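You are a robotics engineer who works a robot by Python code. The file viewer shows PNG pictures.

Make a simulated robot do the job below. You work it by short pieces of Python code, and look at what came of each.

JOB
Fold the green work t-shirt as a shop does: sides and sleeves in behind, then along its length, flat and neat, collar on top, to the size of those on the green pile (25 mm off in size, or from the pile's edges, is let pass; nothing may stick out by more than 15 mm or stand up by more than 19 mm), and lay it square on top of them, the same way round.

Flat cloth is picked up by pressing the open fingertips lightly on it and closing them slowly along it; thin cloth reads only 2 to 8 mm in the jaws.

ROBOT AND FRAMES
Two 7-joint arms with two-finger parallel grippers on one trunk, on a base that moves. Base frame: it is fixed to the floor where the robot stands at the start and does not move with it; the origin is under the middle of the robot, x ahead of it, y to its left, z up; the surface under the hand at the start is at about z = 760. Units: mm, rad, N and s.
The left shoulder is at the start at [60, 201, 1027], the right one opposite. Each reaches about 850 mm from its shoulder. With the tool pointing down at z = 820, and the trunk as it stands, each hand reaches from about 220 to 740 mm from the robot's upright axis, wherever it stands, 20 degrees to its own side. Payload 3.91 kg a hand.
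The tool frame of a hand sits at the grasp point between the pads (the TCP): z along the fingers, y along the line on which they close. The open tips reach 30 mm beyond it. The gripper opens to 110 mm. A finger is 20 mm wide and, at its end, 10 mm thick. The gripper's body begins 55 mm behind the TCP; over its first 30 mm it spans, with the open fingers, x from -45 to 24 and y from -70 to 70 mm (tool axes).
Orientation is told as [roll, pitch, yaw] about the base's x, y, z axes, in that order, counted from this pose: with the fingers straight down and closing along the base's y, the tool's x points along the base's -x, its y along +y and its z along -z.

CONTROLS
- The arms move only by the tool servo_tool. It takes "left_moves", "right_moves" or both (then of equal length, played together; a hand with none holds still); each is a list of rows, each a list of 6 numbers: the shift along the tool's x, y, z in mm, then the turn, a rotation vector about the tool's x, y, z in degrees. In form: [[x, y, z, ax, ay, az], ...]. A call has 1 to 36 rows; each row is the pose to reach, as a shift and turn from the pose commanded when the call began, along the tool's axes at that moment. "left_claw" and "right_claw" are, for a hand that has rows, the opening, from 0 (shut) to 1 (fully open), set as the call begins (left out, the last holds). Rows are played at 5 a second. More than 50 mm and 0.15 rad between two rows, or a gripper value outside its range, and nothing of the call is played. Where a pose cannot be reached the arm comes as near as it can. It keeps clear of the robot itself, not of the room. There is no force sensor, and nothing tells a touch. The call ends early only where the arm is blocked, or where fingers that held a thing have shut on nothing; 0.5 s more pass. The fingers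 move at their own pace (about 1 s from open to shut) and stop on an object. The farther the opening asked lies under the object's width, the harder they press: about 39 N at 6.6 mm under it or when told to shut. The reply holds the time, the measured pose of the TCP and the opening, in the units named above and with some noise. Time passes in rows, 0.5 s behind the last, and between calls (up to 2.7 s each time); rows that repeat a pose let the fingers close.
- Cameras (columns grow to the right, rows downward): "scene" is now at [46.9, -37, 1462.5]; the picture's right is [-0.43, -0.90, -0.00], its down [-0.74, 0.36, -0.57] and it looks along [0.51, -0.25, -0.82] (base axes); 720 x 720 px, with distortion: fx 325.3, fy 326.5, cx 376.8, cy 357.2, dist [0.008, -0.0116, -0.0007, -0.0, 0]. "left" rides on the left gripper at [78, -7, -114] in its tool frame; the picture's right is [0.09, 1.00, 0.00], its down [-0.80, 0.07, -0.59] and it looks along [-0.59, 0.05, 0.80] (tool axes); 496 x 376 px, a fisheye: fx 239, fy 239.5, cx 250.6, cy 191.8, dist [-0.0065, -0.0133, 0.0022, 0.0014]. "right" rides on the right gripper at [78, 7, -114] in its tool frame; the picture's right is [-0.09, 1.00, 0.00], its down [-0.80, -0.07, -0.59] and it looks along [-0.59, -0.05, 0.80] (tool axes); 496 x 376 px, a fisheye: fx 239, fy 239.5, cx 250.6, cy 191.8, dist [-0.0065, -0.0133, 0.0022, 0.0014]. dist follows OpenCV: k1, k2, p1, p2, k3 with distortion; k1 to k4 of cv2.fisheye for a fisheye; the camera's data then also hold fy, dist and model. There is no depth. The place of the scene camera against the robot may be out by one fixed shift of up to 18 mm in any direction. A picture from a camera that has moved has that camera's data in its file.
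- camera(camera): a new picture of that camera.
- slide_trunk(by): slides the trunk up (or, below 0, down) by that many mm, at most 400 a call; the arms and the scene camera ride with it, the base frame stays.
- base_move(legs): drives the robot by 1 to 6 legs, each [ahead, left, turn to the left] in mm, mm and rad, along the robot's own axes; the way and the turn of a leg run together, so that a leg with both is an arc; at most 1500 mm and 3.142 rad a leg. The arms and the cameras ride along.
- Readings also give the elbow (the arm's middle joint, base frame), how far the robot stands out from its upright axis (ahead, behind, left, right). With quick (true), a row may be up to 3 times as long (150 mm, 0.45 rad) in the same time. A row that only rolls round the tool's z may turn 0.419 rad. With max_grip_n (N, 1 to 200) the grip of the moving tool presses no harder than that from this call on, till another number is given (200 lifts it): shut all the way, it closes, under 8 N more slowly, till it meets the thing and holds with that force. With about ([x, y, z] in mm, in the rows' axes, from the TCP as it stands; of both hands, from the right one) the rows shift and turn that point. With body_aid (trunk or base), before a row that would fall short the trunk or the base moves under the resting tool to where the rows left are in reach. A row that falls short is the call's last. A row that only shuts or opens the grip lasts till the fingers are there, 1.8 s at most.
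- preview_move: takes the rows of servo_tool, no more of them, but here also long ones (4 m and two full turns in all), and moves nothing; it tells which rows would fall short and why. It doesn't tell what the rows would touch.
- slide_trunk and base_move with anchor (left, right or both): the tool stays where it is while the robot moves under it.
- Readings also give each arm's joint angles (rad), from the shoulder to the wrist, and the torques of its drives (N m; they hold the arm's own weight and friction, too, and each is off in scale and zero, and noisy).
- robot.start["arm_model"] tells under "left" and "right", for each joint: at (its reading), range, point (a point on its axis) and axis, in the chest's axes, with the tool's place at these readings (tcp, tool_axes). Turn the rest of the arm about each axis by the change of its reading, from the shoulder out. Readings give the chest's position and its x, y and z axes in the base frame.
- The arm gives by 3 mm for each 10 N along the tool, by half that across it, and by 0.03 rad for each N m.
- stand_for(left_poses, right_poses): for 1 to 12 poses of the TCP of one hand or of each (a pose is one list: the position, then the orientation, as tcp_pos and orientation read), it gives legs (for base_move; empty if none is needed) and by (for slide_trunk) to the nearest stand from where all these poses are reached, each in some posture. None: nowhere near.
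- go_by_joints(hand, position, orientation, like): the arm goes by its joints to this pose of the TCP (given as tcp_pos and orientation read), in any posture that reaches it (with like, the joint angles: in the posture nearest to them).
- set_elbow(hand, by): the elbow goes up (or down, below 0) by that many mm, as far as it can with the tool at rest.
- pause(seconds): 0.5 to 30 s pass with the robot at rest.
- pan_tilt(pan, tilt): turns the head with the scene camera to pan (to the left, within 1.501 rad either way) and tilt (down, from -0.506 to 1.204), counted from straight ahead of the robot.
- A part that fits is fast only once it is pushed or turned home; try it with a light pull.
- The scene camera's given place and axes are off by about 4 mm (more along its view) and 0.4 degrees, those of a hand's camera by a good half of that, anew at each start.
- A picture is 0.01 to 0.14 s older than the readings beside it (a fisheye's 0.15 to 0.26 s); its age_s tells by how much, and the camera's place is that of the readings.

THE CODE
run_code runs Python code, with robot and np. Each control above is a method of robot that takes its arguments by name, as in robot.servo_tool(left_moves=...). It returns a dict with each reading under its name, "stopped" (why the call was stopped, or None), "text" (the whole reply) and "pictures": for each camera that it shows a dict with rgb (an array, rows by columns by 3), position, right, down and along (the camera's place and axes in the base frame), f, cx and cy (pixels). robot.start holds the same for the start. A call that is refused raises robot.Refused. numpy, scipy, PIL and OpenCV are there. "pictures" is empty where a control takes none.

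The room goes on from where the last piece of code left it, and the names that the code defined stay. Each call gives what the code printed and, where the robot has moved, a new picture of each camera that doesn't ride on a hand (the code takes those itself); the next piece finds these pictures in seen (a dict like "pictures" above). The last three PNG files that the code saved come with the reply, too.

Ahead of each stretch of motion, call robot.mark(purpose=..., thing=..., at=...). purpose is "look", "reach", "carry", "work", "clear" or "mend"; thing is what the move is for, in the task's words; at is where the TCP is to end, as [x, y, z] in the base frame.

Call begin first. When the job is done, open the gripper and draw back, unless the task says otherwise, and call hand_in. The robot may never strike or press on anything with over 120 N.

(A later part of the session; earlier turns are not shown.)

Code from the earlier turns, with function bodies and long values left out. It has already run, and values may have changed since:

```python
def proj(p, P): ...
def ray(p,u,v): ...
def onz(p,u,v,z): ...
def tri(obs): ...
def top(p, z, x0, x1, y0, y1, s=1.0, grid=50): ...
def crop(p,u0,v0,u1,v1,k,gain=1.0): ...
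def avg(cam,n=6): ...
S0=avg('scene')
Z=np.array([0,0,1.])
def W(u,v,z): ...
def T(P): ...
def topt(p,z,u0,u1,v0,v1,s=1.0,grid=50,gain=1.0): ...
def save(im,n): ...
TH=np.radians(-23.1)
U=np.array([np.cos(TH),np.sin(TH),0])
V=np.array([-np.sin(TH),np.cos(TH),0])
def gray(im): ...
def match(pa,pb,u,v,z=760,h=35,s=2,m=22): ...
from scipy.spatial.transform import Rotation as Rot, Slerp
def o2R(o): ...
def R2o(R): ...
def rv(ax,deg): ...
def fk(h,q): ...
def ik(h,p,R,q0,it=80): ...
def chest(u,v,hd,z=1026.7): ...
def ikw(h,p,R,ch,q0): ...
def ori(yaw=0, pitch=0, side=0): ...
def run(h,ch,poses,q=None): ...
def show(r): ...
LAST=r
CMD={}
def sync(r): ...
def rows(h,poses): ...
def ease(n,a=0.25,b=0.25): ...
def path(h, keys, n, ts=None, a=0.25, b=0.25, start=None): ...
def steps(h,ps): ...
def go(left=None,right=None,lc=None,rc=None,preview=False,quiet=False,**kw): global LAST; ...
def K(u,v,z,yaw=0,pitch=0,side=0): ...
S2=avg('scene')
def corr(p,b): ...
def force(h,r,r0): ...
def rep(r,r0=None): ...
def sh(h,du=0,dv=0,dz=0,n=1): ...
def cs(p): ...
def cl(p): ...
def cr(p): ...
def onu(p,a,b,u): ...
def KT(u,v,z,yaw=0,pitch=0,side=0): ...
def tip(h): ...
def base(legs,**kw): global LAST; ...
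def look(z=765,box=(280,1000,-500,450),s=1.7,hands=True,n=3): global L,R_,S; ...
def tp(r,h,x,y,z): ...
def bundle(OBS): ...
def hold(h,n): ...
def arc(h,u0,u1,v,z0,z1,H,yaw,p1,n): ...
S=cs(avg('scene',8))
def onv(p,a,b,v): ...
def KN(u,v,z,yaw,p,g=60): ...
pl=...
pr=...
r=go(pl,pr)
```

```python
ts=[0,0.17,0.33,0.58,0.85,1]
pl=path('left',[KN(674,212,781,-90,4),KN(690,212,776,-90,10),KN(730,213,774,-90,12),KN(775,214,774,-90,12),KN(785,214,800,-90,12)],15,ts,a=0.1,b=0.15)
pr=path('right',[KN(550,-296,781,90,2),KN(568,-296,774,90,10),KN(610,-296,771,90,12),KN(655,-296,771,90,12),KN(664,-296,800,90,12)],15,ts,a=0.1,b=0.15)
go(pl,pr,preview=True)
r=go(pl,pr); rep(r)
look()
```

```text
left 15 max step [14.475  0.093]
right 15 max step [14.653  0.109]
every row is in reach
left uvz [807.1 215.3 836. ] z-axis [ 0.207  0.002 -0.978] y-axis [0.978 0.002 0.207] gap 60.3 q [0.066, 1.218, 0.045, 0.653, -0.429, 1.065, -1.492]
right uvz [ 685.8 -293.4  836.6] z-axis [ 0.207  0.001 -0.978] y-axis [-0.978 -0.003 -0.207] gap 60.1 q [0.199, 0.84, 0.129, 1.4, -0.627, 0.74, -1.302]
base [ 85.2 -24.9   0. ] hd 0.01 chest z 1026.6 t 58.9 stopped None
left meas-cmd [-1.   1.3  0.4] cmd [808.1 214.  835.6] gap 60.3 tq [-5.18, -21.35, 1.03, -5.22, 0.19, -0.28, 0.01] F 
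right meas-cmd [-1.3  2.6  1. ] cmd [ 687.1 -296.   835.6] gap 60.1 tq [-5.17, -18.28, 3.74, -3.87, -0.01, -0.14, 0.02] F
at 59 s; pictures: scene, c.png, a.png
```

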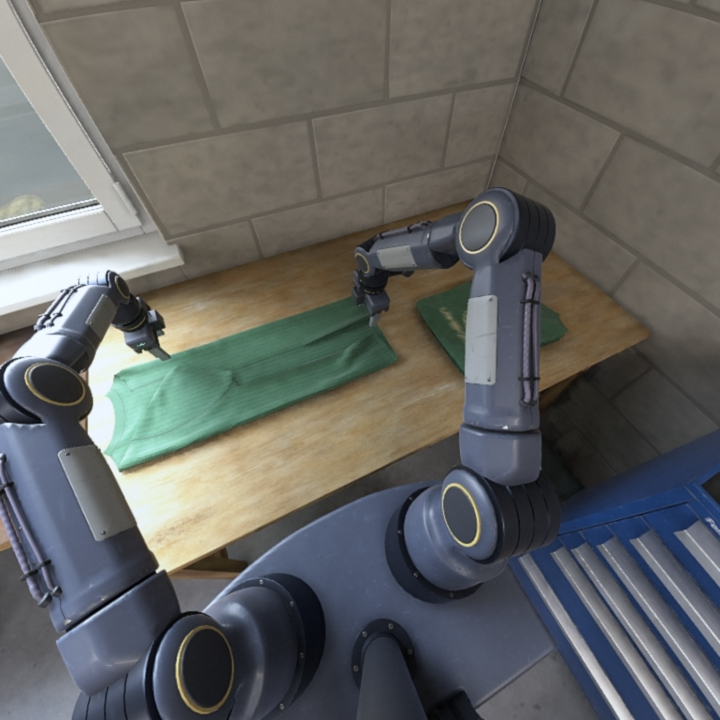

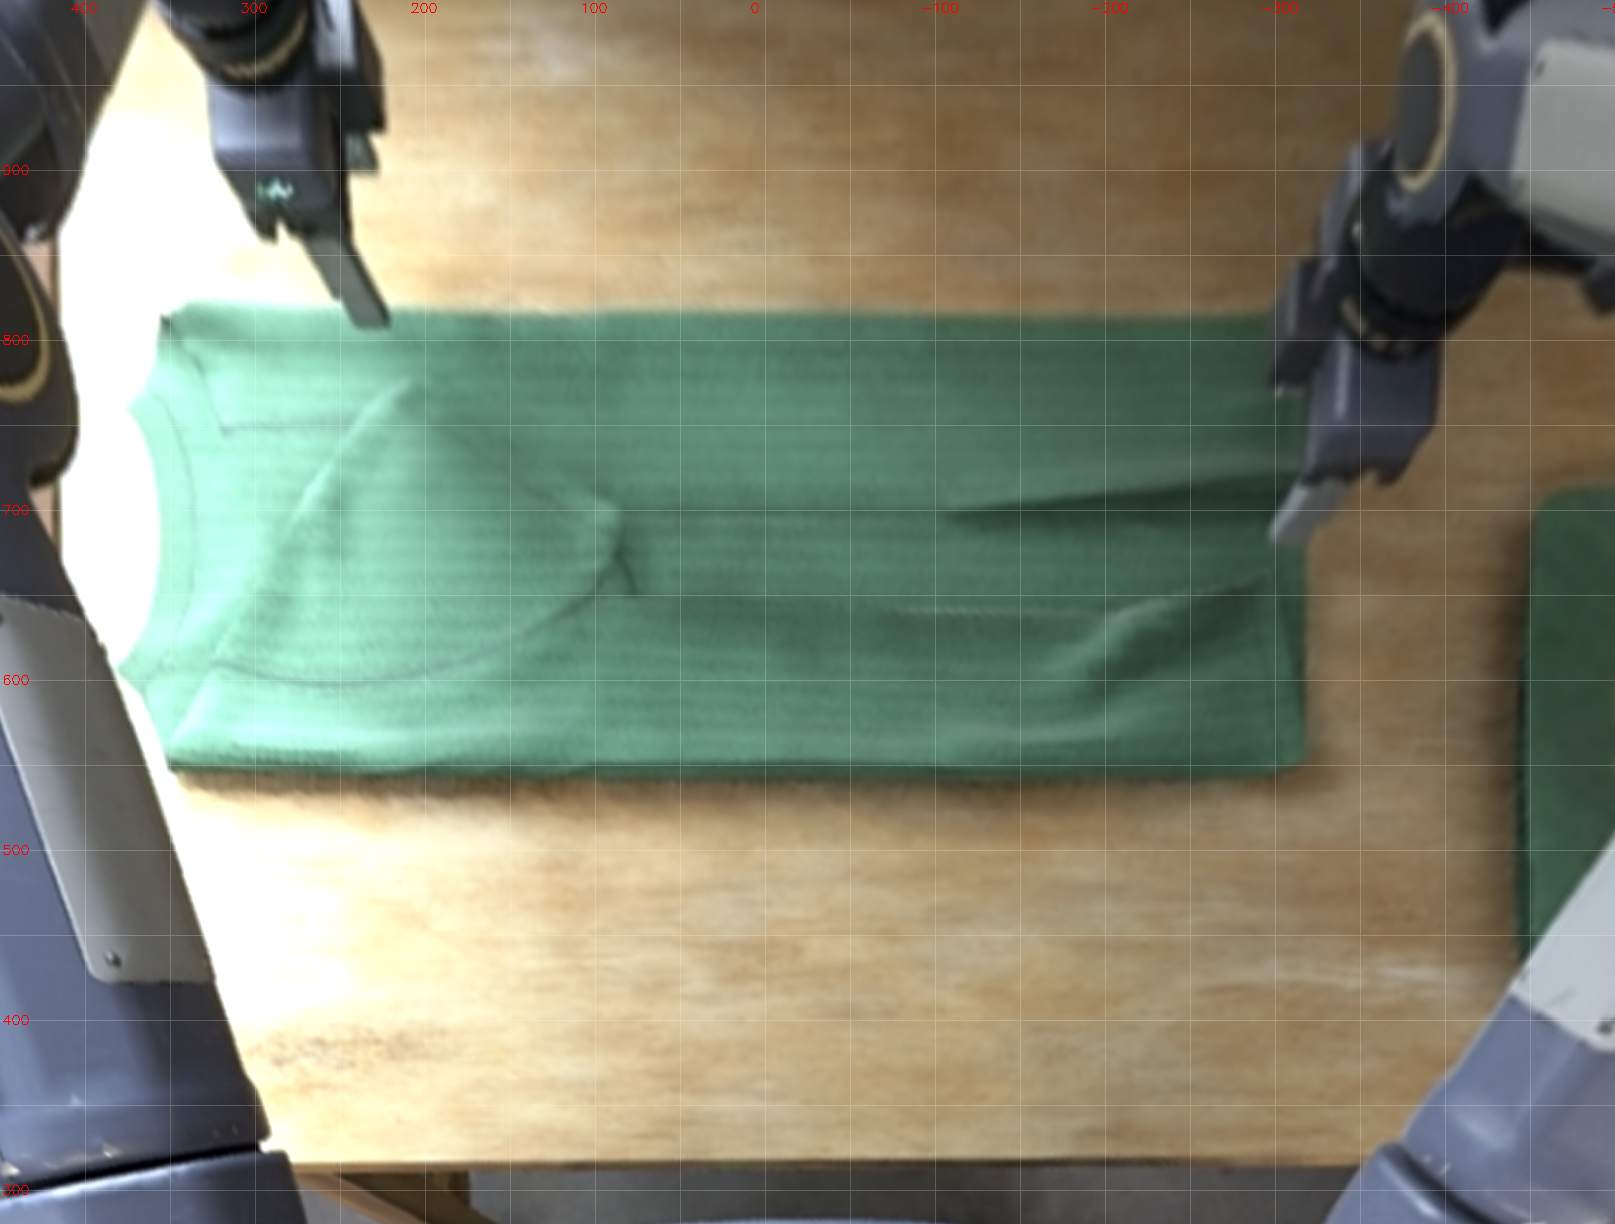

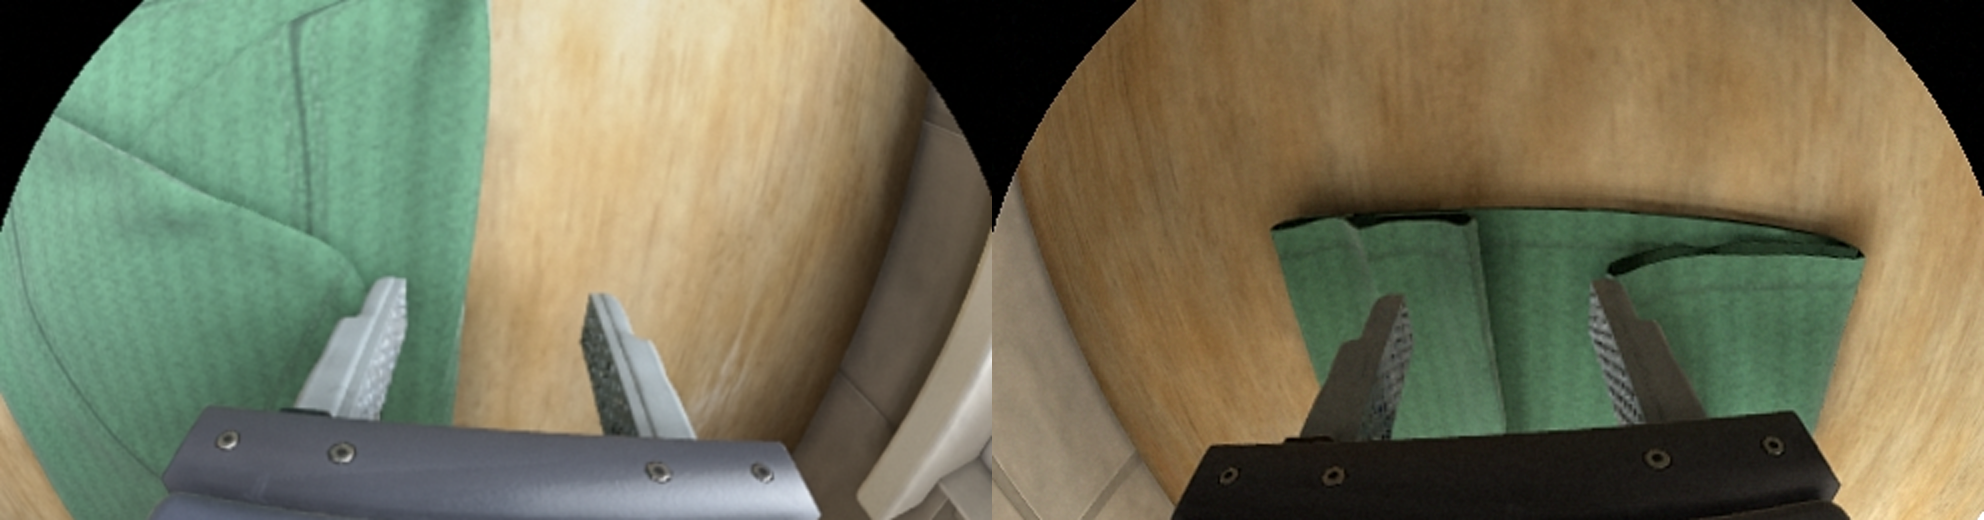

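```python
def chestnow(r=None):
    r=r or LAST; return np.array(r['chest position']),np.array(r['chest axes']).T
def armpts(h,q,ch):
    P,R,pts,axs=fk(h,q); w=lambda x: ch[0]+ch[1]@x
    tcp=w(P);Rw=ch[1]@R
    segs=[(w(pts[1]),w(pts[3]),58),(w(pts[3]),w(pts[5]),52),(w(pts[5]),tcp-Rw[:,2]*110,46),
          (tcp+Rw@[-10,-45,-85],tcp+Rw@[-10,45,-85],38),(tcp+Rw@[78,0,-125],tcp+Rw@[40,0,-150],28)]
    return segs
def segd(a,b,c,d):
    s=np.linspace(0,1,25)[:,None]; A=a+(b-a)*s; Bq=c+(d-c)*s
    return np.linalg.norm(A[:,None]-Bq[None],axis=2).min()
def clear(ql,qr,ch):
    return min((segd(a,b,c,d)-r1-r2,i,j) for i,(a,b,r1) in enumerate(armpts('left',ql,ch)) for j,(c,d,r2) in enumerate(armpts('right',qr,ch)))
def sim(pl,pr,ch=None,q=None,every=3):
    ch=ch or chestnow(); ql,qr=q or (LAST['left_joint angles'],LAST['right_joint angles'])
    for i,(a,b) in enumerate(zip(pl,pr)):
        ql,el=ikw('left',*a,ch,ql); qr,er=ikw('right',*b,ch,qr)
        if i%every==every-1 or i==len(pl)-1:
            c=clear(ql,qr,ch); print(i,T(a[0]).round(),T(b[0]).round(),'err %.0f %.0f'%(el,er),'clear %.0f'%c[0],c[1:],ql.round(2),qr.round(2))
    return ql,qr
for pn,pf in ((12,12),(20,15),(25,20)):
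    print('pitch',pn,pf)
    pl=path('left',[KT(700,20,860,-45,15),KT(590,-220,850,-8,pn),KT(570,-283,810,0,pn)],18,[0,.4,.78,1]); pr=path('right',[KT(765,-295,840,45,15),KT(785,-285,835,8,pf),KT(785,-283,810,0,pf)],18,[0,.4,.78,1])
    sim(pl,pr,every=6); go(pl,pr,preview=True)
```

```text
pitch 12 12
5 [728.  85. 883.] [ 743. -298.  865.] err 0 0 clear 244 (3, 3) [-0.26  0.97 -0.12  1.18 -0.38  0.84 -0.63] [ 0.13  0.92  0.06  1.12 -0.48  0.85 -0.9 ]
11 [ 594. -193.  882.] [ 778. -286.  866.] err 0 0 clear 5 (1, 1) [-0.9   1.19 -0.3   1.13 -0.15  0.93  0.59] [ 0.04  1.06 -0.09  0.87 -0.3   0.98 -0.21]
17 [ 564. -283.  839.] [ 779. -283.  839.] err 0 0 clear -18 (1, 1) [-1.    1.43 -0.33  0.85 -0.06  1.02  0.93] [ 0.03  1.1  -0.13  0.86 -0.26  0.95  0.01]
left 18 max step [58.536  0.146]
right 18 max step [15.836  0.146]
every row is in reach
pitch 20 15
5 [728.  85. 883.] [ 743. -297.  865.] err 0 0 clear 244 (3, 3) [-0.26  0.97 -0.12  1.18 -0.38  0.84 -0.63] [ 0.13  0.93  0.06  1.12 -0.48  0.86 -0.9 ]
11 [ 590. -193.  881.] [ 776. -286.  865.] err 0 0 clear 18 (1, 1) [-0.98  1.17 -0.37  1.25 -0.2   0.78  0.67] [ 0.04  1.02 -0.09  0.95 -0.31  0.9  -0.2 ]
17 [ 560. -283.  838.] [ 777. -283.  839.] err 0 0 clear -14 (1, 0) [-1.09  1.41 -0.41  0.99 -0.1   0.86  1.01] [ 0.03  1.07 -0.14  0.95 -0.26  0.85  0.02]
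left 18 max step [58.983  0.146]
right 18 max step [15.884  0.146]
every row is in reach
pitch 25 20
5 [728.  85. 883.] [ 744. -297.  865.] err 0 0 clear 244 (3, 3) [-0.26  0.97 -0.12  1.18 -0.38  0.84 -0.63] [ 0.13  0.93  0.06  1.12 -0.48  0.86 -0.9 ]
11 [ 588. -193.  880.] [ 774. -286.  865.] err 0 0 clear 28 (1, 1) [-1.04  1.17 -0.43  1.31 -0.22  0.68  0.72] [ 0.04  0.98 -0.1   1.05 -0.32  0.76 -0.18]
17 [ 557. -283.  837.] [ 775. -283.  838.] err 0 0 clear -16 (1, 0) [-1.16  1.41 -0.47  1.06 -0.12  0.77  1.07] [ 0.02  1.02 -0.16  1.07 -0.27  0.68  0.04]
left 18 max step [59.261  0.146]
right 18 max step [15.967  0.146]
every row is in reach
at 59 s; pictures: scene
```

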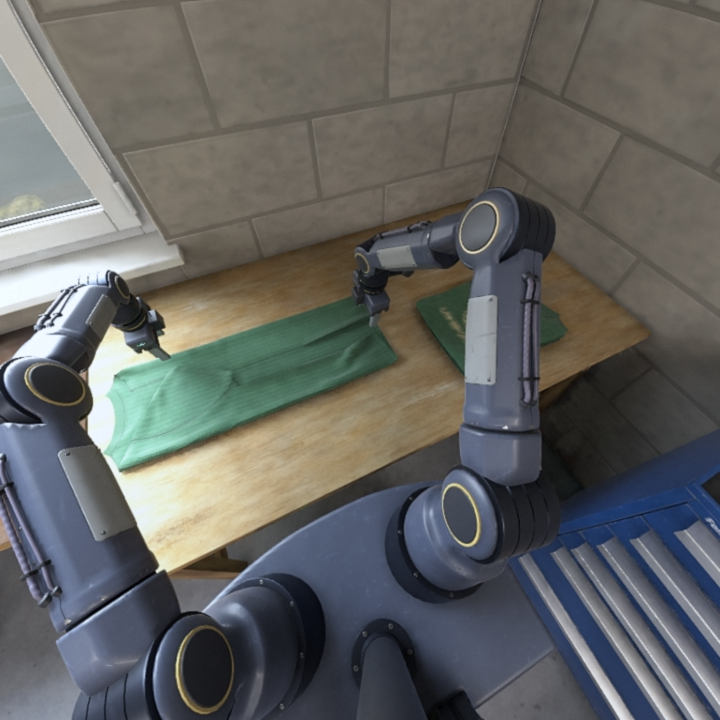

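```python
def swivel(h,q,ang):
    # rotate the elbow about the shoulder-wrist line, tool at rest
    q=np.array(q,float); P0,R0_,_,_=fk(h,q); n=int(abs(ang)/3)+1
    for _ in range(n):
        P,R,pts,axs=fk(h,q); J=np.vstack([np.cross(axs,P-pts).T,200*axs.T]); nv=np.linalg.svd(J)[2][-1]
        ax=pts[5]-pts[1];ax/=np.linalg.norm(ax); e=pts[3]-pts[1]; e-=ax*(e@ax); t=np.cross(ax,e)
        Je=np.cross(axs[:3],pts[3]-pts[:3]).T; rate=(Je@nv[:3])@t/(t@t)
        q=q+nv*np.radians(ang/n)/rate; q,_=ik(h,P0,R0_,q)
    return q
def chain(ch,keys,q,lab=''):
    ql,qr=q
    for nm,a,b in keys:
        ql,el=ikw('left',*a,ch,ql); qr,er=ikw('right',*b,ch,qr); c=clear(ql,qr,ch)
        print(lab,nm,'err %.0f %.0f'%(el,er),'clear %.0f'%c[0],c[1:],ql.round(2),qr.round(2))
    return ql,qr
q0=(LAST['left_joint angles'],LAST['right_joint angles'])
print('right-far, elbow out')
for cz in (1027,1120):
  for sw in (0,25,45):
    ch=chest(85,-25,0,cz)
    ql,_=ikw('left',*KT(570,-283,765,0,12),ch,q0[0]); qr,_=ikw('right',*KT(785,-283,765,0,15),ch,q0[1]); qr=swivel('right',qr,sw)
    print(cz,sw,T(ch[0]+ch[1]@fk('right',qr)[2][3]).round(),clear(ql,qr,ch),qr.round(2))
print('left-far')
for st in ((60,-100,-35),(60,-60,-30),(70,-120,-25),(60,-190,-35)):
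    ch=chest(*st)
    chain(ch,[('G3',KT(785,-283,765,0,15),KT(570,-283,765,0,10)),('A3',KT(785,-400,1070,0,30,-25),KT(570,-400,1070,0,15,-25)),
     ('E3',KT(785,-15,800,0,10,-20),KT(570,-15,800,0,20,-10)),('St',KT(785,90,780,0,10,0),KT(570,90,780,0,25,12)),
     ('G4',KT(785,-270,770,0,15,25),KT(570,-270,770,0,10,25)),('A4',KT(660,-790,1150,0,25,-60),KT(445,-790,1150,0,0,-50)),('E4',KT(660,-450,815,0,5,-10),KT(445,-450,815,0,0,-10))],q0,st)
```

```text
right-far, elbow out
1027 0 [ 454. -284. 1148.] (np.float64(-5.818097999104566), 1, 1) [ 0.04  1.17 -0.17  0.9  -0.23  0.79  0.  ]
1027 25 [ 447. -340. 1123.] (np.float64(-13.287845647772457), 1, 1) [ 0.24  1.18  0.31  0.9  -0.78  0.88  0.24]
1027 45 [ 441. -374. 1087.] (np.float64(-20.136721787630165), 1, 1) [ 0.38  1.25  0.68  0.9  -1.15  1.01  0.35]
1120 0 [ 472. -281. 1176.] (np.float64(8.404897016820883), 1, 0) [ 0.1   1.36 -0.18  0.81 -0.21  0.68 -0.01]
1120 25 [ 463. -331. 1155.] (np.float64(4.445607938554218), 1, 1) [ 0.27  1.37  0.27  0.81 -0.79  0.77  0.23]
1120 45 [ 453. -362. 1124.] (np.float64(-5.964025955099601), 1, 1) [ 0.39  1.42  0.61  0.81 -1.19  0.89  0.33]
left-far
(60, -100, -35) G3 err 0 0 clear 21 (1, 1) [-0.11  1.24 -0.45  0.85 -0.1   0.85  0.63] [-0.63  1.26 -0.08  1.2  -0.32  0.73  0.22]
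(60, -100, -35) A3 err 0 0 clear -11 (1, 1) [-0.34  0.91 -0.44  0.73 -0.04  0.91  0.79] [-0.82  0.88 -0.26  0.98 -0.53  1.27  0.06]
(60, -100, -35) E3 err 0 0 clear 3 (0, 1) [ 0.59  0.76 -0.09  1.28  0.22  0.74 -0.2 ] [-1.21  1.5  -0.13  0.85 -0.41  0.94  0.76]
(60, -100, -35) St err 0 0 clear -13 (0, 1) [ 0.51  0.79 -0.33  1.27 -0.01  0.7  -0.11] [-1.21  1.55 -0.02  0.87 -0.32  0.6   0.87]
(60, -100, -35) G4 err 0 0 clear 15 (1, 1) [-0.13  1.55 -0.67  0.33 -0.18  1.38  0.67] [-0.21  1.3   0.4   1.16 -0.36  0.79  0.05]
(60, -100, -35) A4 err 92 0 clear 1 (4, 3) [-0.55  1.44 -0.48  0.08  0.17  0.48  1.33] [-0.2   0.82 -0.08  0.67 -1.07  1.29 -0.43]
(60, -100, -35) E4 err 0 0 clear 44 (1, 1) [-0.33  1.28 -0.37  0.74  0.08  1.03  0.79] [-0.29  0.93  0.11  1.54 -0.77  0.92  0.28]
(60, -60, -30) G3 err 0 0 clear 17 (1, 1) [-0.15  1.45 -0.36  0.47 -0.16  1.06  0.69] [-0.5   1.18 -0.11  1.29 -0.32  0.68  0.16]
(60, -60, -30) A3 err 0 0 clear 6 (1, 2) [-0.34  1.22 -0.33  0.18 -0.1   1.17  0.85] [-0.72  0.78 -0.3   1.07 -0.54  1.21  0.02]
(60, -60, -30) E3 err 0 0 clear 35 (0, 1) [ 0.44  0.85 -0.03  1.22  0.08  0.73 -0.02] [-1.12  1.39 -0.18  1.08 -0.44  0.82  0.78]
(60, -60, -30) St err 0 0 clear 18 (0, 1) [ 0.36  0.86 -0.28  1.22 -0.13  0.73  0.07] [-1.11  1.43 -0.06  1.09 -0.35  0.47  0.88]
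(60, -60, -30) G4 err 25 0 clear 20 (1, 3) [-0.18  1.68 -0.55  0.08 -0.29  1.45  0.69] [-0.03  1.23  0.44  1.23 -0.41  0.8   0.02]
(60, -60, -30) A4 err 139 0 clear 40 (4, 3) [-0.63  1.5  -0.35  0.08  0.03  0.38  1.37] [-0.03  0.8   0.    0.61 -1.11  1.27 -0.5 ]
(60, -60, -30) E4 err 4 0 clear 44 (1, 1) [-0.33  1.62 -0.24  0.08 -0.04  1.35  0.86] [-0.09  0.86  0.16  1.57 -0.83  0.92  0.25]
(70, -120, -25) G3 err 0 0 clear 16 (1, 1) [-0.22  1.35 -0.39  0.72 -0.14  0.92  0.63] [-0.58  1.14 -0.16  1.42 -0.3   0.61  0.3 ]
(70, -120, -25) A3 err 0 0 clear -9 (1, 1) [-0.43  1.03 -0.35  0.59 -0.07  0.97  0.79] [-0.82  0.71 -0.37  1.22 -0.54  1.21  0.15]
(70, -120, -25) E3 err 0 0 clear 15 (0, 1) [ 0.43  0.86 -0.05  1.2   0.12  0.77 -0.12] [-1.16  1.43 -0.2   1.   -0.39  0.89  0.86]
(70, -120, -25) St err 0 0 clear -2 (0, 1) [ 0.36  0.87 -0.29  1.19 -0.09  0.75 -0.04] [-1.17  1.48 -0.11  0.99 -0.31  0.54  0.98]
(70, -120, -25) G4 err 6 0 clear 16 (1, 2) [-0.21  1.69 -0.59  0.08 -0.25  1.49  0.64] [-0.06  1.15  0.39  1.41 -0.4   0.64  0.15]
(70, -120, -25) A4 err 103 0 clear 8 (4, 3) [-0.69  1.5  -0.36  0.08  0.09  0.45  1.31] [-0.06  0.55 -0.06  1.03 -1.14  1.25 -0.28]
(70, -120, -25) E4 err 0 0 clear 43 (1, 1) [-0.43  1.39 -0.27  0.59 -0.01  1.11  0.81] [-0.15  0.78  0.11  1.76 -0.83  0.85  0.43]
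(60, -190, -35) G3 err 0 0 clear 24 (1, 1) [-0.04  1.08 -0.48  1.13 -0.05  0.68  0.47] [-0.8   1.33 -0.08  1.14 -0.29  0.76  0.37]
(60, -190, -35) A3 err 0 0 clear -29 (1, 1) [-0.32  0.68 -0.48  1.06  0.01  0.77  0.64] [-0.97  0.94 -0.26  0.94 -0.51  1.34  0.19]
(60, -190, -35) E3 err 0 0 clear -27 (0, 1) [ 0.72  0.76 -0.17  1.21  0.35  0.86 -0.43] [-1.3   1.8  -0.11  0.26 -0.35  1.27  0.74]
(60, -190, -35) St err 0 0 clear -36 (0, 1) [ 0.66  0.8  -0.38  1.18  0.13  0.76 -0.36] [-1.33  1.87 -0.01  0.21 -0.26  0.95  0.86]
(60, -190, -35) G4 err 0 0 clear 2 (1, 1) [-0.22  1.34 -0.82  0.87 -0.07  1.04  0.57] [-0.41  1.33  0.32  1.19 -0.27  0.69  0.16]
(60, -190, -35) A4 err 27 0 clear -10 (4, 3) [-0.51  1.37 -0.62  0.08  0.37  0.68  1.23] [-0.43  0.7  -0.23  0.98 -1.03  1.3  -0.23]
(60, -190, -35) E4 err 0 0 clear 37 (1, 1) [-0.36  1.08 -0.53  1.16  0.25  0.83  0.56] [-0.53  0.96  0.02  1.6  -0.65  0.88  0.42]
at 59 s; pictures: none, as the robot has not moved
```

```python
ch0=chestnow(robot.start); Sc=cs(S0)
def rayline(p,u,v,a,b):
    d=ray(p,u/2,v/2); e=(b-a)/np.linalg.norm(b-a); n=np.cross(d,e); n/=np.linalg.norm(n)
    s=np.linalg.lstsq(np.c_[d,-e],a-p['position'],rcond=None)[0]
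    return round(float((a-p['position'])@n),1),round(float(s[1]))
sg=armpts('right',robot.start['right_joint angles'],ch0)
for px in [(1090,222),(1160,212),(1250,262),(1350,300),(1100,380),(1205,450),(1330,540),(1380,552)]: print('R fore',px,rayline(Sc,*px,*sg[1][:2]))
for px in [(1005,400),(1118,405),(1000,440),(1085,440),(1022,300),(948,470),(1112,460)]: print('R wrist',px,rayline(Sc,*px,*sg[2][:2]))
for px in [(1060,880),(1340,765),(1100,1085),(1400,985)]: print('R upper',px,rayline(Sc,*px,*sg[0][:2]))
sg=armpts('left',robot.start['left_joint angles'],ch0)
for px in [(430,417),(360,422),(250,460),(130,520),(400,530),(290,612),(200,680)]: print('L fore',px,rayline(Sc,*px,*sg[1][:2]))
for px in [(390,545),(492,545),(470,470),(410,470)]: print('L wrist',px,rayline(Sc,*px,*sg[2][:2]))
```

```text
R fore (1090, 222) (-25.1, 348)
R fore (1160, 212) (-39.6, 296)
R fore (1250, 262) (-34.5, 224)
R fore (1350, 300) (-35.2, 169)
R fore (1100, 380) (33.5, 261)
R fore (1205, 450) (31.9, 176)
R fore (1330, 540) (32.1, 101)
R fore (1380, 552) (26.3, 85)
R wrist (1005, 400) (-28.8, 72)
R wrist (1118, 405) (38.2, 58)
R wrist (1000, 440) (-23.4, 100)
R wrist (1085, 440) (29.0, 85)
R wrist (1022, 300) (-37.9, 12)
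R wrist (948, 470) (-52.2, 130)
R wrist (1112, 460) (50.0, 91)
R upper (1060, 880) (41.8, 112)
R upper (1340, 765) (24.9, 249)
R upper (1100, 1085) (-52.5, 64)
R upper (1400, 985) (-47.0, 216)
L fore (430, 417) (19.6, 375)
L fore (360, 422) (33.5, 299)
L fore (250, 460) (36.7, 203)
L fore (130, 520) (33.1, 126)
L fore (400, 530) (-30.3, 266)
L fore (290, 612) (-32.3, 156)
L fore (200, 680) (-33.6, 94)
L wrist (390, 545) (-32.0, 52)
L wrist (492, 545) (35.5, 82)
L wrist (470, 470) (41.4, 15)
L wrist (410, 470) (4.0, 3)
at 59 s; pictures: none, as the robot has not moved
```

```python
def armpts(h,q,ch):
    P,R,pts,axs=fk(h,q); w=lambda x: ch[0]+ch[1]@x
    tcp=w(P);Rw=ch[1]@R
    return [(w(pts[1]),w(pts[3]),50),(w(pts[3]),w(pts[5]),42),(w(pts[5]),tcp-Rw[:,2]*110,40),
          (tcp+Rw@[-10,-40,-85],tcp+Rw@[-10,40,-85],38),(tcp+Rw@[78,0,-125],tcp+Rw@[40,0,-150],26)]
def radial(u,v,z,tilt,az,yaw=0):
    # fingertips lean by tilt toward azimuth az (0=+u, -90=-v)
    d=np.cos(np.radians(az))*U+np.sin(np.radians(az))*V
    R=rv(np.cross(-Z,d),tilt)@ori(yaw); return (W(u,v,z)-30*R[:,2],R)
for st in ((55,-60,-32),(55,-90,-32),(40,-70,-40),(40,-40,-40)):
    ch=chest(*st)
    chain(ch,[('G3',KT(785,-283,765,0,15),KT(570,-283,765,0,12)),('A3',KT(785,-400,1050,0,20,-35),KT(570,-400,1050,0,15,-10)),('M3',KT(785,-200,980,0,10,-30),KT(570,-200,980,0,15,-10)),
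     ('E3',KT(785,-15,800,0,10,-15),KT(570,-15,800,0,20,-10)),('St',KT(785,90,780,0,10,3),KT(570,90,780,0,28,10))],q0,st)
for st in ((22,-175,-55),(22,-185,-62)):
    ch=chest(*st)
    chain(ch,[('G4',KT(785,-270,770,0,10,0),KT(570,-270,770,0,20,0)),('G4t',KT(785,-270,770,0,10,30),KT(570,-270,770,0,20,30)),('up',KT(720,-400,1150,0,20,-20),KT(505,-400,1150,0,20,-10)),('A4',KT(660,-790,1150,0,25,-50),KT(445,-790,1150,0,25,-40)),('E4',KT(660,-450,815,0,5,-10),KT(445,-450,815,0,5,-10))],q0,st)
Sx=cs(S2)
for px in [(655,450),(560,497),(720,410)]: print(px,onv(Sx,*px,-530),onv(Sx,*px,-505))
```

```text
(55, -60, -32) G3 err 0 0 clear 43 (1, 1) [-0.12  1.42 -0.37  0.51 -0.15  1.04  0.68] [-0.53  1.2  -0.1   1.27 -0.32  0.66  0.16]
(55, -60, -32) A3 err 0 0 clear 45 (4, 3) [-0.2   1.12 -0.17  0.35  0.05  1.07  0.72] [-0.55  0.82 -0.13  0.97 -0.38  1.25 -0.07]
(55, -60, -32) M3 err 0 0 clear 69 (4, 3) [ 0.12  0.78 -0.07  0.95  0.14  1.    0.32] [-0.87  0.96 -0.13  1.13 -0.4   1.12  0.35]
(55, -60, -32) E3 err 0 0 clear 39 (0, 1) [ 0.39  0.84 -0.14  1.22  0.07  0.74  0.02] [-1.13  1.41 -0.16  1.02 -0.44  0.84  0.76]
(55, -60, -32) St err 0 0 clear 14 (0, 1) [ 0.34  0.86 -0.36  1.22 -0.12  0.73  0.08] [-1.18  1.46 -0.1   1.06 -0.38  0.47  0.93]
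(55, -90, -32) G3 err 0 0 clear 43 (1, 1) [-0.12  1.33 -0.4   0.68 -0.13  0.94  0.65] [-0.59  1.22 -0.11  1.27 -0.32  0.66  0.22]
(55, -90, -32) A3 err 0 0 clear 45 (4, 3) [-0.19  1.   -0.19  0.57  0.09  0.97  0.67] [-0.61  0.82 -0.14  0.99 -0.37  1.24 -0.01]
(55, -90, -32) M3 err 0 0 clear 69 (4, 3) [ 0.16  0.73 -0.08  1.    0.18  1.01  0.26] [-0.92  0.99 -0.13  1.09 -0.39  1.14  0.39]
(55, -90, -32) E3 err 0 0 clear 26 (0, 1) [ 0.43  0.82 -0.16  1.22  0.11  0.75 -0.06] [-1.17  1.47 -0.15  0.91 -0.42  0.91  0.77]
(55, -90, -32) St err 0 0 clear 1 (0, 1) [ 0.39  0.85 -0.37  1.22 -0.08  0.73  0.  ] [-1.22  1.52 -0.1   0.95 -0.36  0.53  0.95]
(40, -70, -40) G3 err 0 0 clear 43 (1, 1) [-0.01  1.27 -0.44  0.72 -0.1   0.92  0.64] [-0.63  1.35 -0.03  1.02 -0.33  0.79  0.13]
(40, -70, -40) A3 err 0 0 clear 45 (4, 3) [-0.08  0.93 -0.23  0.61  0.12  0.95  0.66] [-0.64  1.03 -0.06  0.67 -0.38  1.37 -0.1 ]
(40, -70, -40) M3 err 0 0 clear 69 (4, 3) [ 0.28  0.67 -0.12  1.02  0.22  1.    0.23] [-0.94  1.13 -0.07  0.87 -0.39  1.22  0.29]
(40, -70, -40) E3 err 0 0 clear 18 (0, 1) [ 0.56  0.77 -0.18  1.24  0.17  0.75 -0.1 ] [-1.2   1.55 -0.1   0.75 -0.42  0.97  0.66]
(40, -70, -40) St err 0 0 clear -5 (0, 1) [ 0.51  0.8  -0.39  1.23 -0.03  0.72 -0.04] [-1.24  1.58 -0.02  0.82 -0.36  0.59  0.82]
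(40, -40, -40) G3 err 0 0 clear 43 (1, 1) [-0.01  1.35 -0.41  0.56 -0.12  1.01  0.68] [-0.57  1.34 -0.03  1.01 -0.33  0.8   0.08]
(40, -40, -40) A3 err 0 0 clear 45 (4, 3) [-0.09  1.04 -0.21  0.42  0.08  1.03  0.71] [-0.59  1.04 -0.05  0.62 -0.38  1.38 -0.16]
(40, -40, -40) M3 err 0 0 clear 69 (4, 3) [ 0.24  0.72 -0.1   0.98  0.19  1.    0.3 ] [-0.89  1.1  -0.07  0.9  -0.4   1.2   0.25]
(40, -40, -40) E3 err 0 0 clear 32 (0, 1) [ 0.51  0.79 -0.17  1.23  0.13  0.73 -0.02] [-1.16  1.5  -0.1   0.86 -0.44  0.9   0.65]
(40, -40, -40) St err 0 0 clear 9 (0, 1) [ 0.46  0.82 -0.38  1.24 -0.07  0.72  0.04] [-1.19  1.52 -0.02  0.93 -0.37  0.52  0.8 ]
(22, -175, -55) G4 err 0 0 clear 52 (0, 1) [ 0.39  0.91 -0.5   1.13  0.08  0.77  0.26] [-1.02  1.57  0.03  0.76 -0.33  0.78  0.26]
(22, -175, -55) G4t err 0 0 clear 57 (1, 1) [ 0.2   1.21 -0.78  0.83 -0.15  1.14  0.53] [-0.68  1.61  0.39  0.76 -0.12  0.77 -0.08]
(22, -175, -55) up err 0 0 clear 50 (1, 3) [-0.17  0.43 -0.68  0.96  0.07  1.21  0.56] [-0.99  1.07  0.08  0.46 -0.43  1.56 -0.03]
(22, -175, -55) A4 err 18 0 clear 46 (4, 3) [-0.19  1.19 -0.61  0.08  0.26  0.91  1.18] [-0.5   0.96 -0.04  0.58 -0.64  1.03 -0.61]
(22, -175, -55) E4 err 0 0 clear 64 (4, 3) [ 0.01  0.86 -0.52  1.31  0.21  0.76  0.5 ] [-0.81  1.22 -0.    1.19 -0.5   0.93  0.15]
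(22, -185, -62) G4 err 0 0 clear 33 (0, 1) [ 0.54  0.83 -0.51  1.22  0.15  0.72  0.16] [-1.12  1.67  0.1   0.6  -0.34  0.87  0.22]
(22, -185, -62) G4t err 0 0 clear 61 (1, 1) [ 0.3   1.12 -0.83  0.98 -0.11  1.03  0.48] [-0.83  1.72  0.43  0.58 -0.11  0.87 -0.1 ]
(22, -185, -62) up err 0 0 clear 49 (1, 2) [-0.12  0.3  -0.76  1.07  0.06  1.18  0.51] [-1.09  1.28  0.11  0.1  -0.43  1.71 -0.12]
(22, -185, -62) A4 err 0 0 clear 55 (4, 3) [-0.14  1.03 -0.65  0.29  0.3   0.89  1.12] [-0.6   1.12  0.    0.36 -0.62  1.12 -0.67]
(22, -185, -62) E4 err 0 0 clear 64 (4, 3) [ 0.12  0.75 -0.56  1.43  0.25  0.7   0.41] [-0.9   1.3   0.03  1.08 -0.48  0.98  0.11]
(655, 450) [  41. -530.  968.] [  43. -505.  995.]
(560, 497) [  38. -530.  640.] [  40. -505.  684.]
(720, 410) [  50. -530. 1097.] [  51. -505. 1117.]
at 59 s; pictures: none, as the robot has not moved
```

```python
def basenow():
    p,R=chestnow(); b=LAST['robot x, y, heading']; return np.array([b[0],b[1],0.]),np.arctan2(R[1,0],R[0,0])
def leg_to(u,v,hd):
    p,a=basenow(); da=np.radians(hd)+TH-a; d=rv(Z,-np.degrees(a+da/2))@(W(u,v,0)-p)
    k=(da/2)/np.sin(da/2) if abs(da)>1e-4 else 1
    return [round(d[0]*k,1),round(d[1]*k,1),round(da,4)]
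def before(pose,u,v,hd):
    p,a=basenow(); Rm=rv(Z,np.degrees(a-TH)-hd)
    return (p+Rm@(pose[0]-W(u,v,0)),Rm@pose[1])
st=(55,-55,-30)
gl=KT(785,-283,835,0,15); gr=KT(570,-283,835,0,12)
pl=path('left',[before(gl,*st)],19,a=0.15,b=0.15)
bl=before(gr,*st); pr=path('right',[(CMD['right'][0]*0.7+bl[0]*0.3+[0,0,25],Slerp([0,1],Rot.from_matrix([CMD['right'][1],bl[1]]))(0.3).as_matrix()),bl],19,a=0.2,b=0.25)
sim(pl,pr,every=5); go(pl,pr,preview=True); print(leg_to(*st))
robot.mark(purpose='reach',thing='green work t-shirt',at=KT(785,-283,762,0,15)[0].round().tolist())
r=go(pl,pr,0.45,0.45)
r=base([leg_to(*st)])
r=robot.pan_tilt(pan=0.3,tilt=0.967); LAST=r
print(tip('left'),tip('right'))
look(box=(280,1000,-850,450),s=1.4)
```

```text
4 [812. 197. 842.] [ 678. -230.  864.] err 0 0 clear 303 (0, 0) [ 0.    1.22 -0.04  0.66 -0.38  1.03 -1.01] [ 0.04  0.81  0.09  1.43 -0.57  0.78 -0.99]
9 [817. 174. 851.] [ 662. -120.  869.] err 0 0 clear 204 (3, 3) [-0.09  1.24 -0.17  0.64 -0.3   1.03 -0.33] [-0.21  0.86  0.01  1.45 -0.49  0.77 -0.48]
14 [822. 151. 859.] [645.  -7. 866.] err 0 0 clear 81 (4, 3) [-0.16  1.3  -0.29  0.54 -0.23  1.11  0.34] [-0.45  0.98 -0.06  1.37 -0.38  0.76  0.01]
18 [825. 139. 864.] [640.  32. 864.] err 0 0 clear 39 (1, 1) [-0.18  1.35 -0.33  0.44 -0.19  1.19  0.68] [-0.52  1.03 -0.08  1.32 -0.34  0.77  0.17]
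left 19 max step [5.061 0.129]
right 19 max step [23.184  0.073]
every row is in reach
[np.float64(-21.6), np.float64(-37.3), np.float64(-0.5241)]
left uvz [824.3 140.  864.5] z-axis [ 0.226  0.133 -0.965] y-axis [-0.499  0.866  0.003] gap 49.4 q [-0.192, 1.337, -0.342, 0.468, -0.188, 1.176, 0.677]
right uvz [637.7  35.3 865.5] z-axis [ 0.18   0.104 -0.978] y-axis [-0.507  0.862 -0.002] gap 49.1 q [-0.538, 1.025, -0.082, 1.33, -0.333, 0.766, 0.171]
base [ 85.2 -24.9   0. ] hd 0.01 chest z 1026.6 t 63.1 stopped None
left uvz [ 774.3 -290.1  864.6] z-axis [ 0.262  0.003 -0.965] y-axis [0.014 1.    0.007] gap 49.4 q [-0.192, 1.339, -0.342, 0.466, -0.188, 1.176, 0.677]
right uvz [ 560.1 -284.8  865.6] z-axis [ 0.207 -0.    -0.978] y-axis [0.011 1.    0.002] gap 49.1 q [-0.538, 1.025, -0.086, 1.332, -0.332, 0.766, 0.176]
base [ 55.  -54.2   0. ] hd -30.93 chest z 1026.6 t 64.8 stopped None
[ 781.9 -291.1  835.1] [ 566.7 -288.5  835.1]
at 66 s; pictures: scene, c.png, a.png
```

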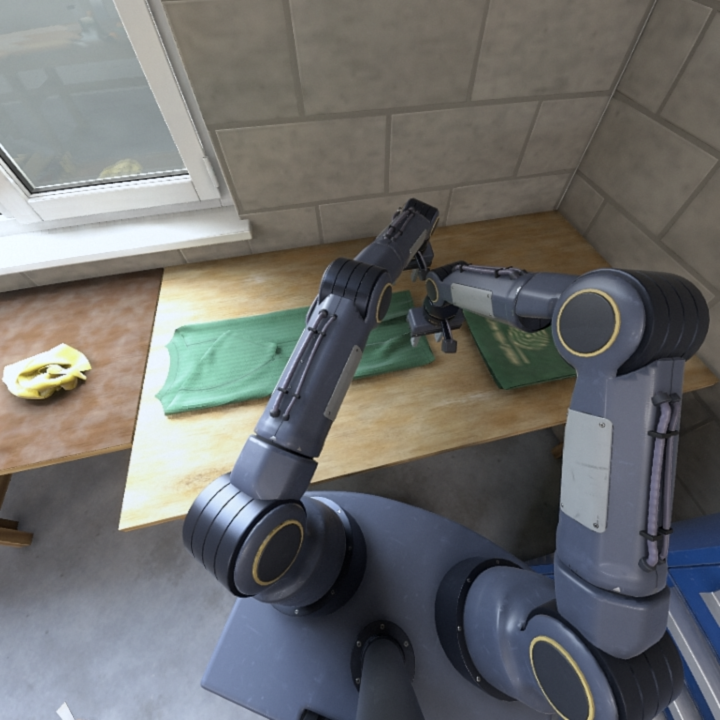

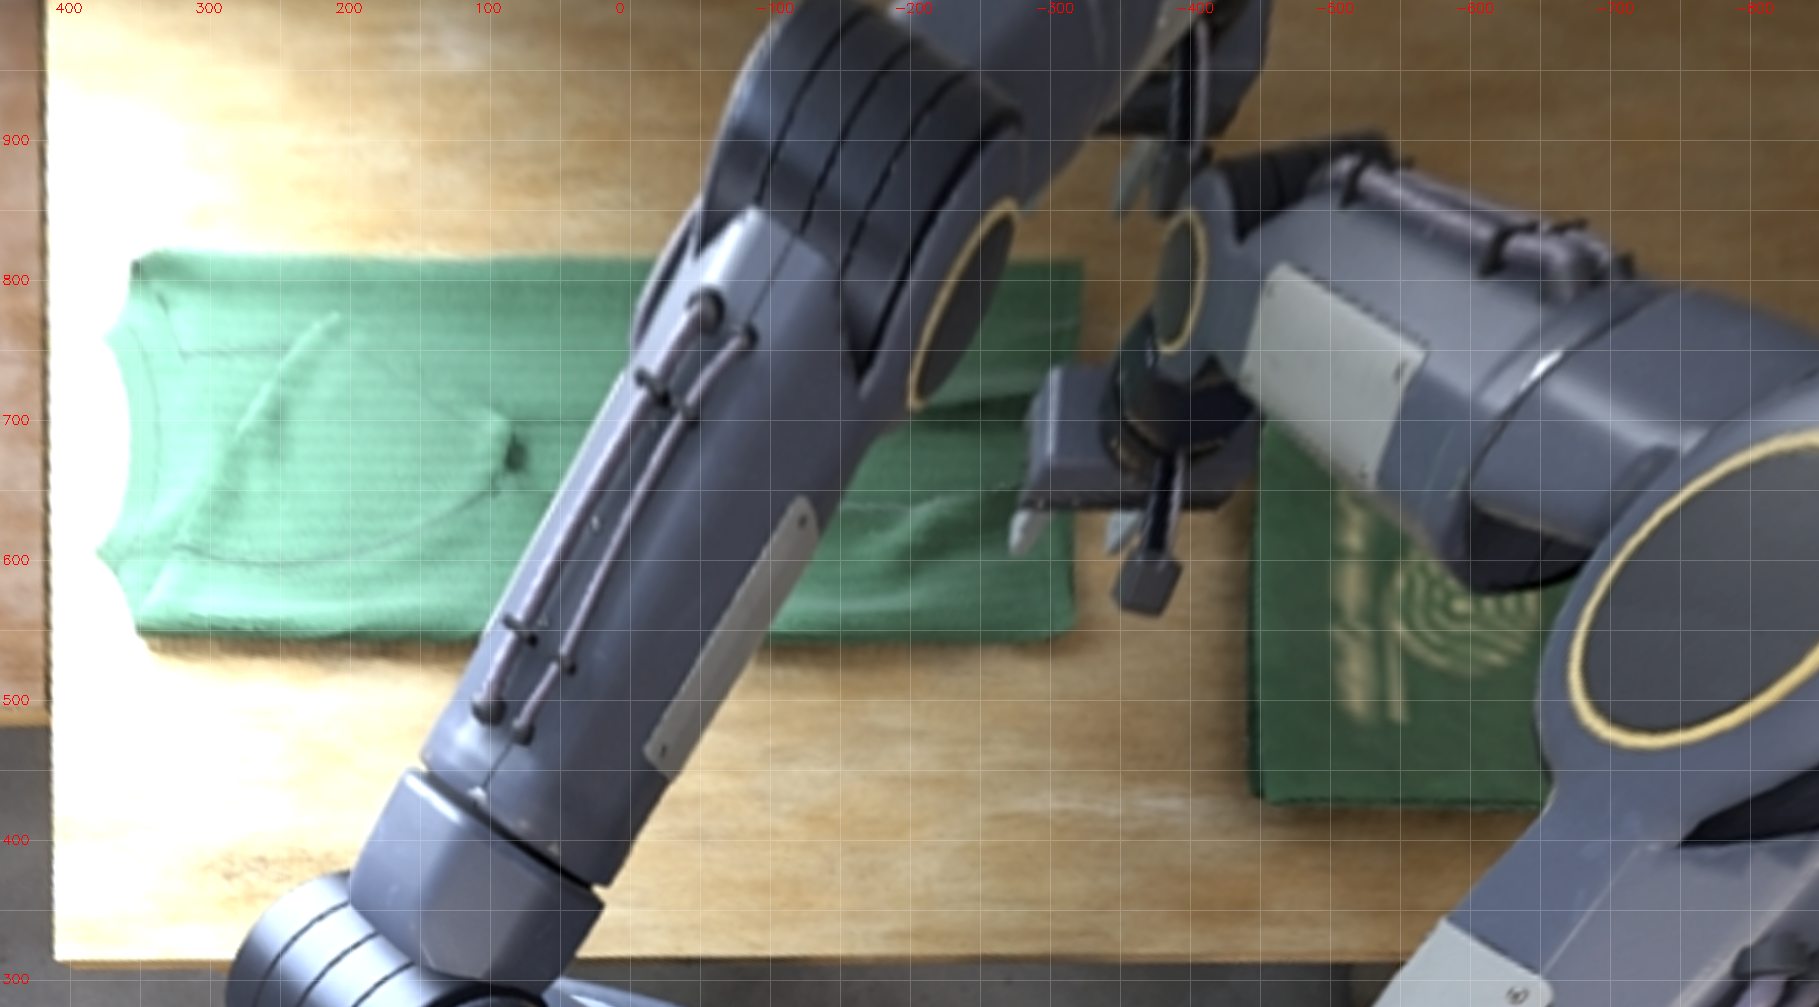

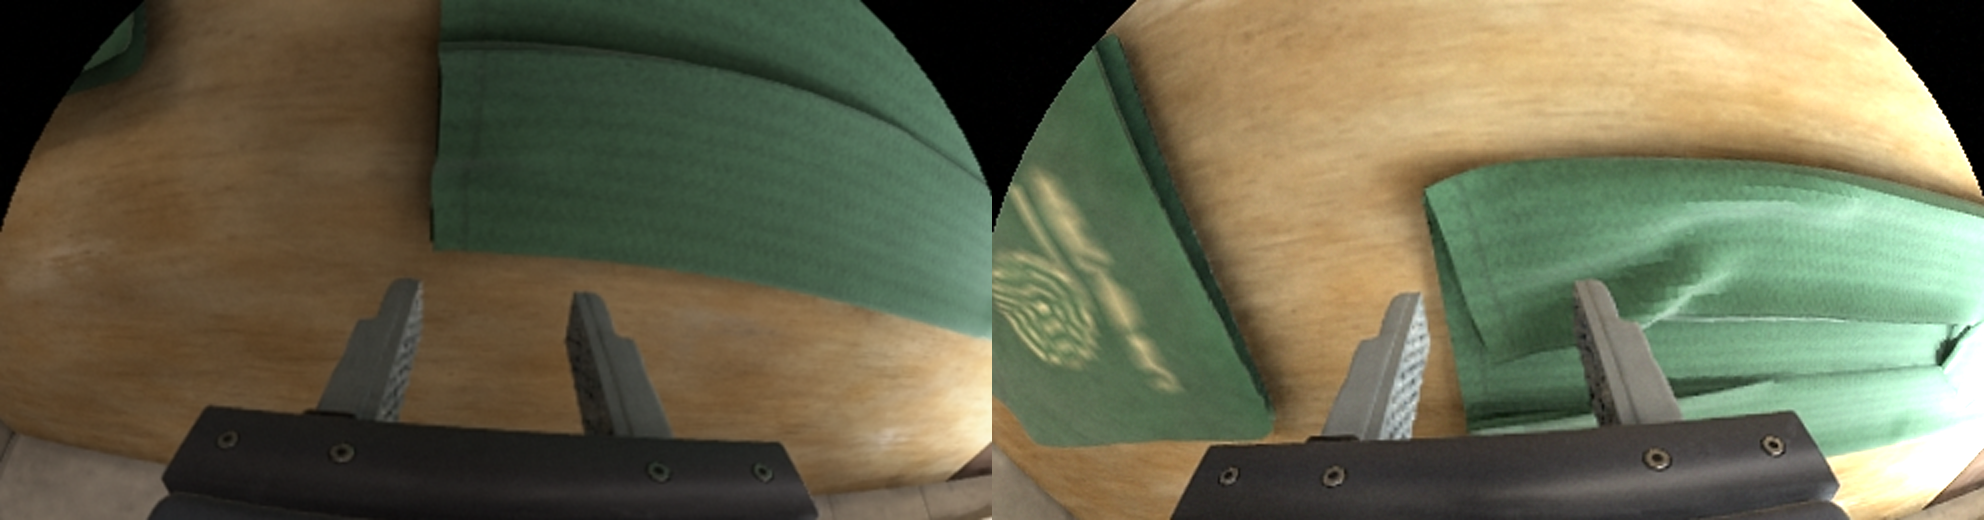

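```python
save(np.hstack([topt(L,770,500,860,-400,-120,3,gain=1.5),topt(R_,770,500,860,-400,-120,3,gain=1.1)]),'a.png')
rA=LAST
```

```text
at 66 s; pictures: a.png
```

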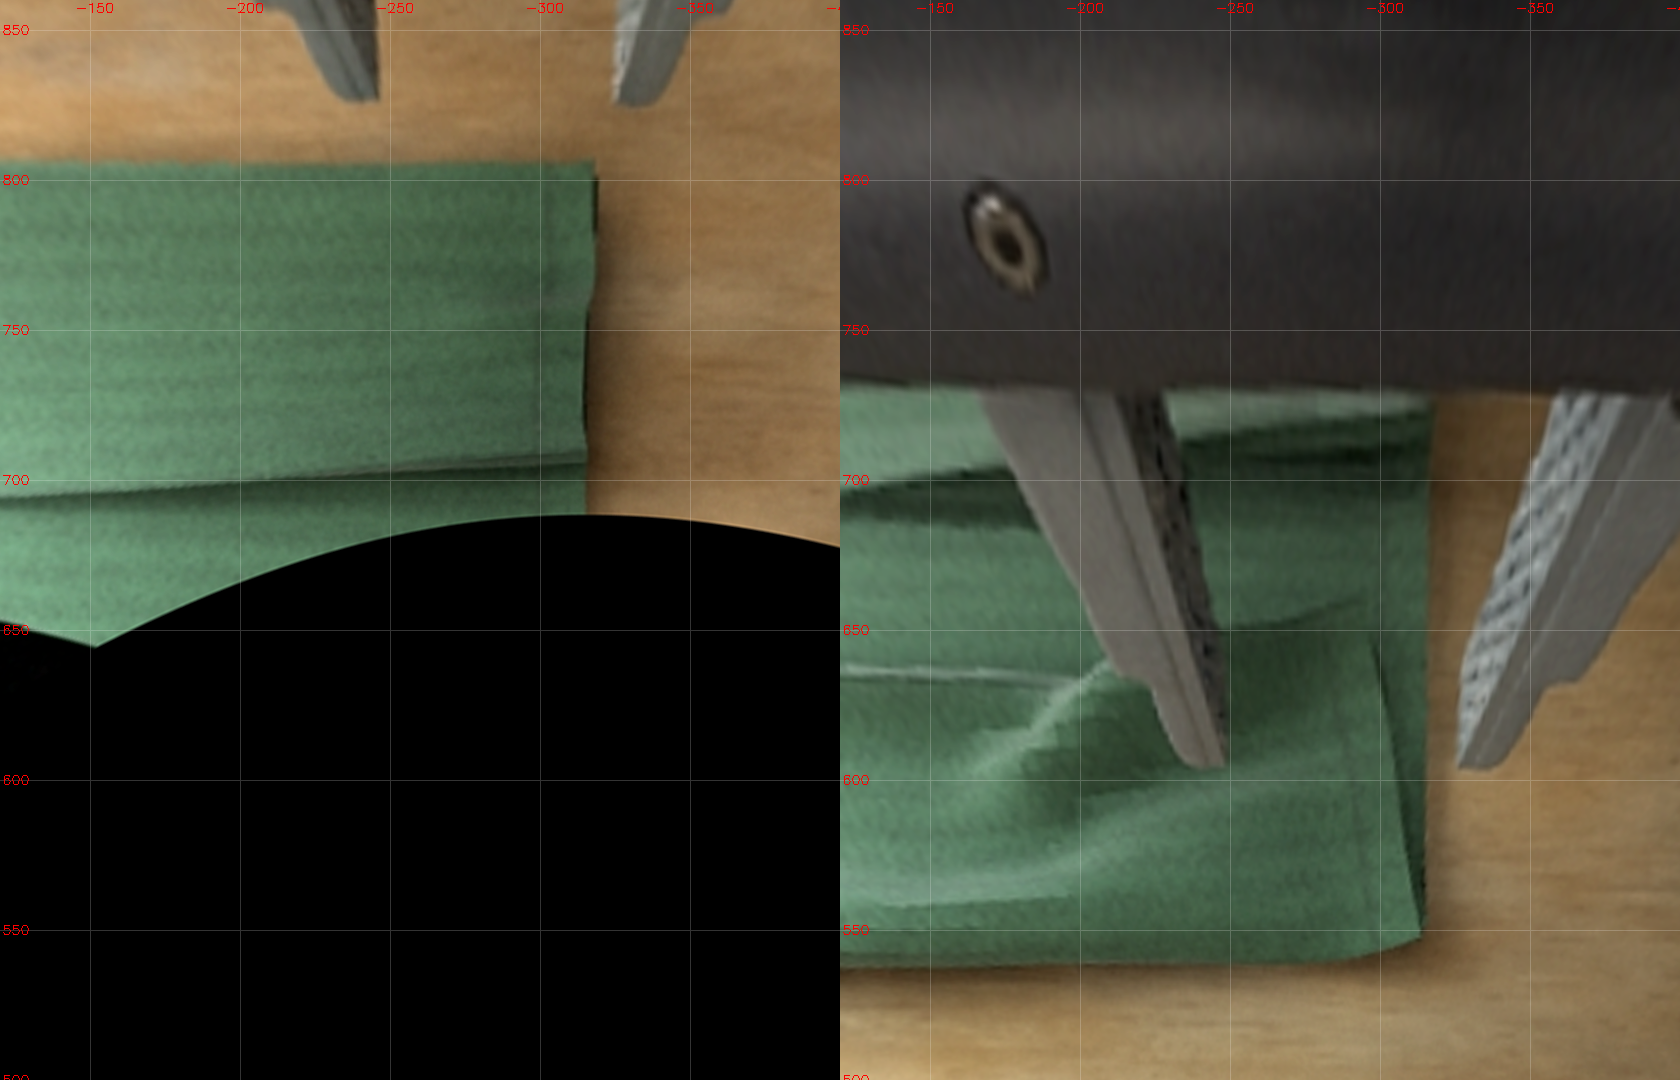

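```python
pl=path('left',[KT(771,-282,800,0,12),KT(771,-282,764.3,0,12)],7,a=0.2,b=0.6); pr=path('right',[KT(581,-278,800,0,10),KT(581,-278,763.4,0,10)],7,a=0.2,b=0.6)
sim(pl,pr,every=7); go(pl,pr,preview=True)
r=go(pl,pr,quiet=True); rep(r,rA)
L4b=robot.camera(camera='left')['pictures']['left'];R4b=robot.camera(camera='right')['pictures']['right']
save(np.hstack([crop(L4b,130,40,370,230,4,1.6),crop(R4b,130,40,370,230,4,1.2)]),'a.png')
```

```text
6 [ 765. -282.  794.] [ 576. -278.  793.] err 0 0 clear 30 (1, 1) [-0.15  1.42 -0.33  0.5  -0.17  1.09  0.69] [-0.5   1.21 -0.08  1.22 -0.33  0.72  0.16]
left 7 max step [16.791  0.024]
right 7 max step [1.7977e+01 1.6000e-02]
every row is in reach
left meas-cmd [1.2 1.4 2.3] cmd [ 764.8 -282.   793.6] gap 49.4 tq [-4.14, -18.23, 0.19, -4.94, 0.18, -0.35, -0.1] F [-2.6  2.5  6.1]
right meas-cmd [0.2 4.2 3.3] cmd [ 575.8 -278.   792.9] gap 49.1 tq [-4.91, -17.16, 1.98, -3.79, 0.08, -0.04, 0.02] F [ 1.  -0.4  1.4]
at 68 s; pictures: scene, a.png
```

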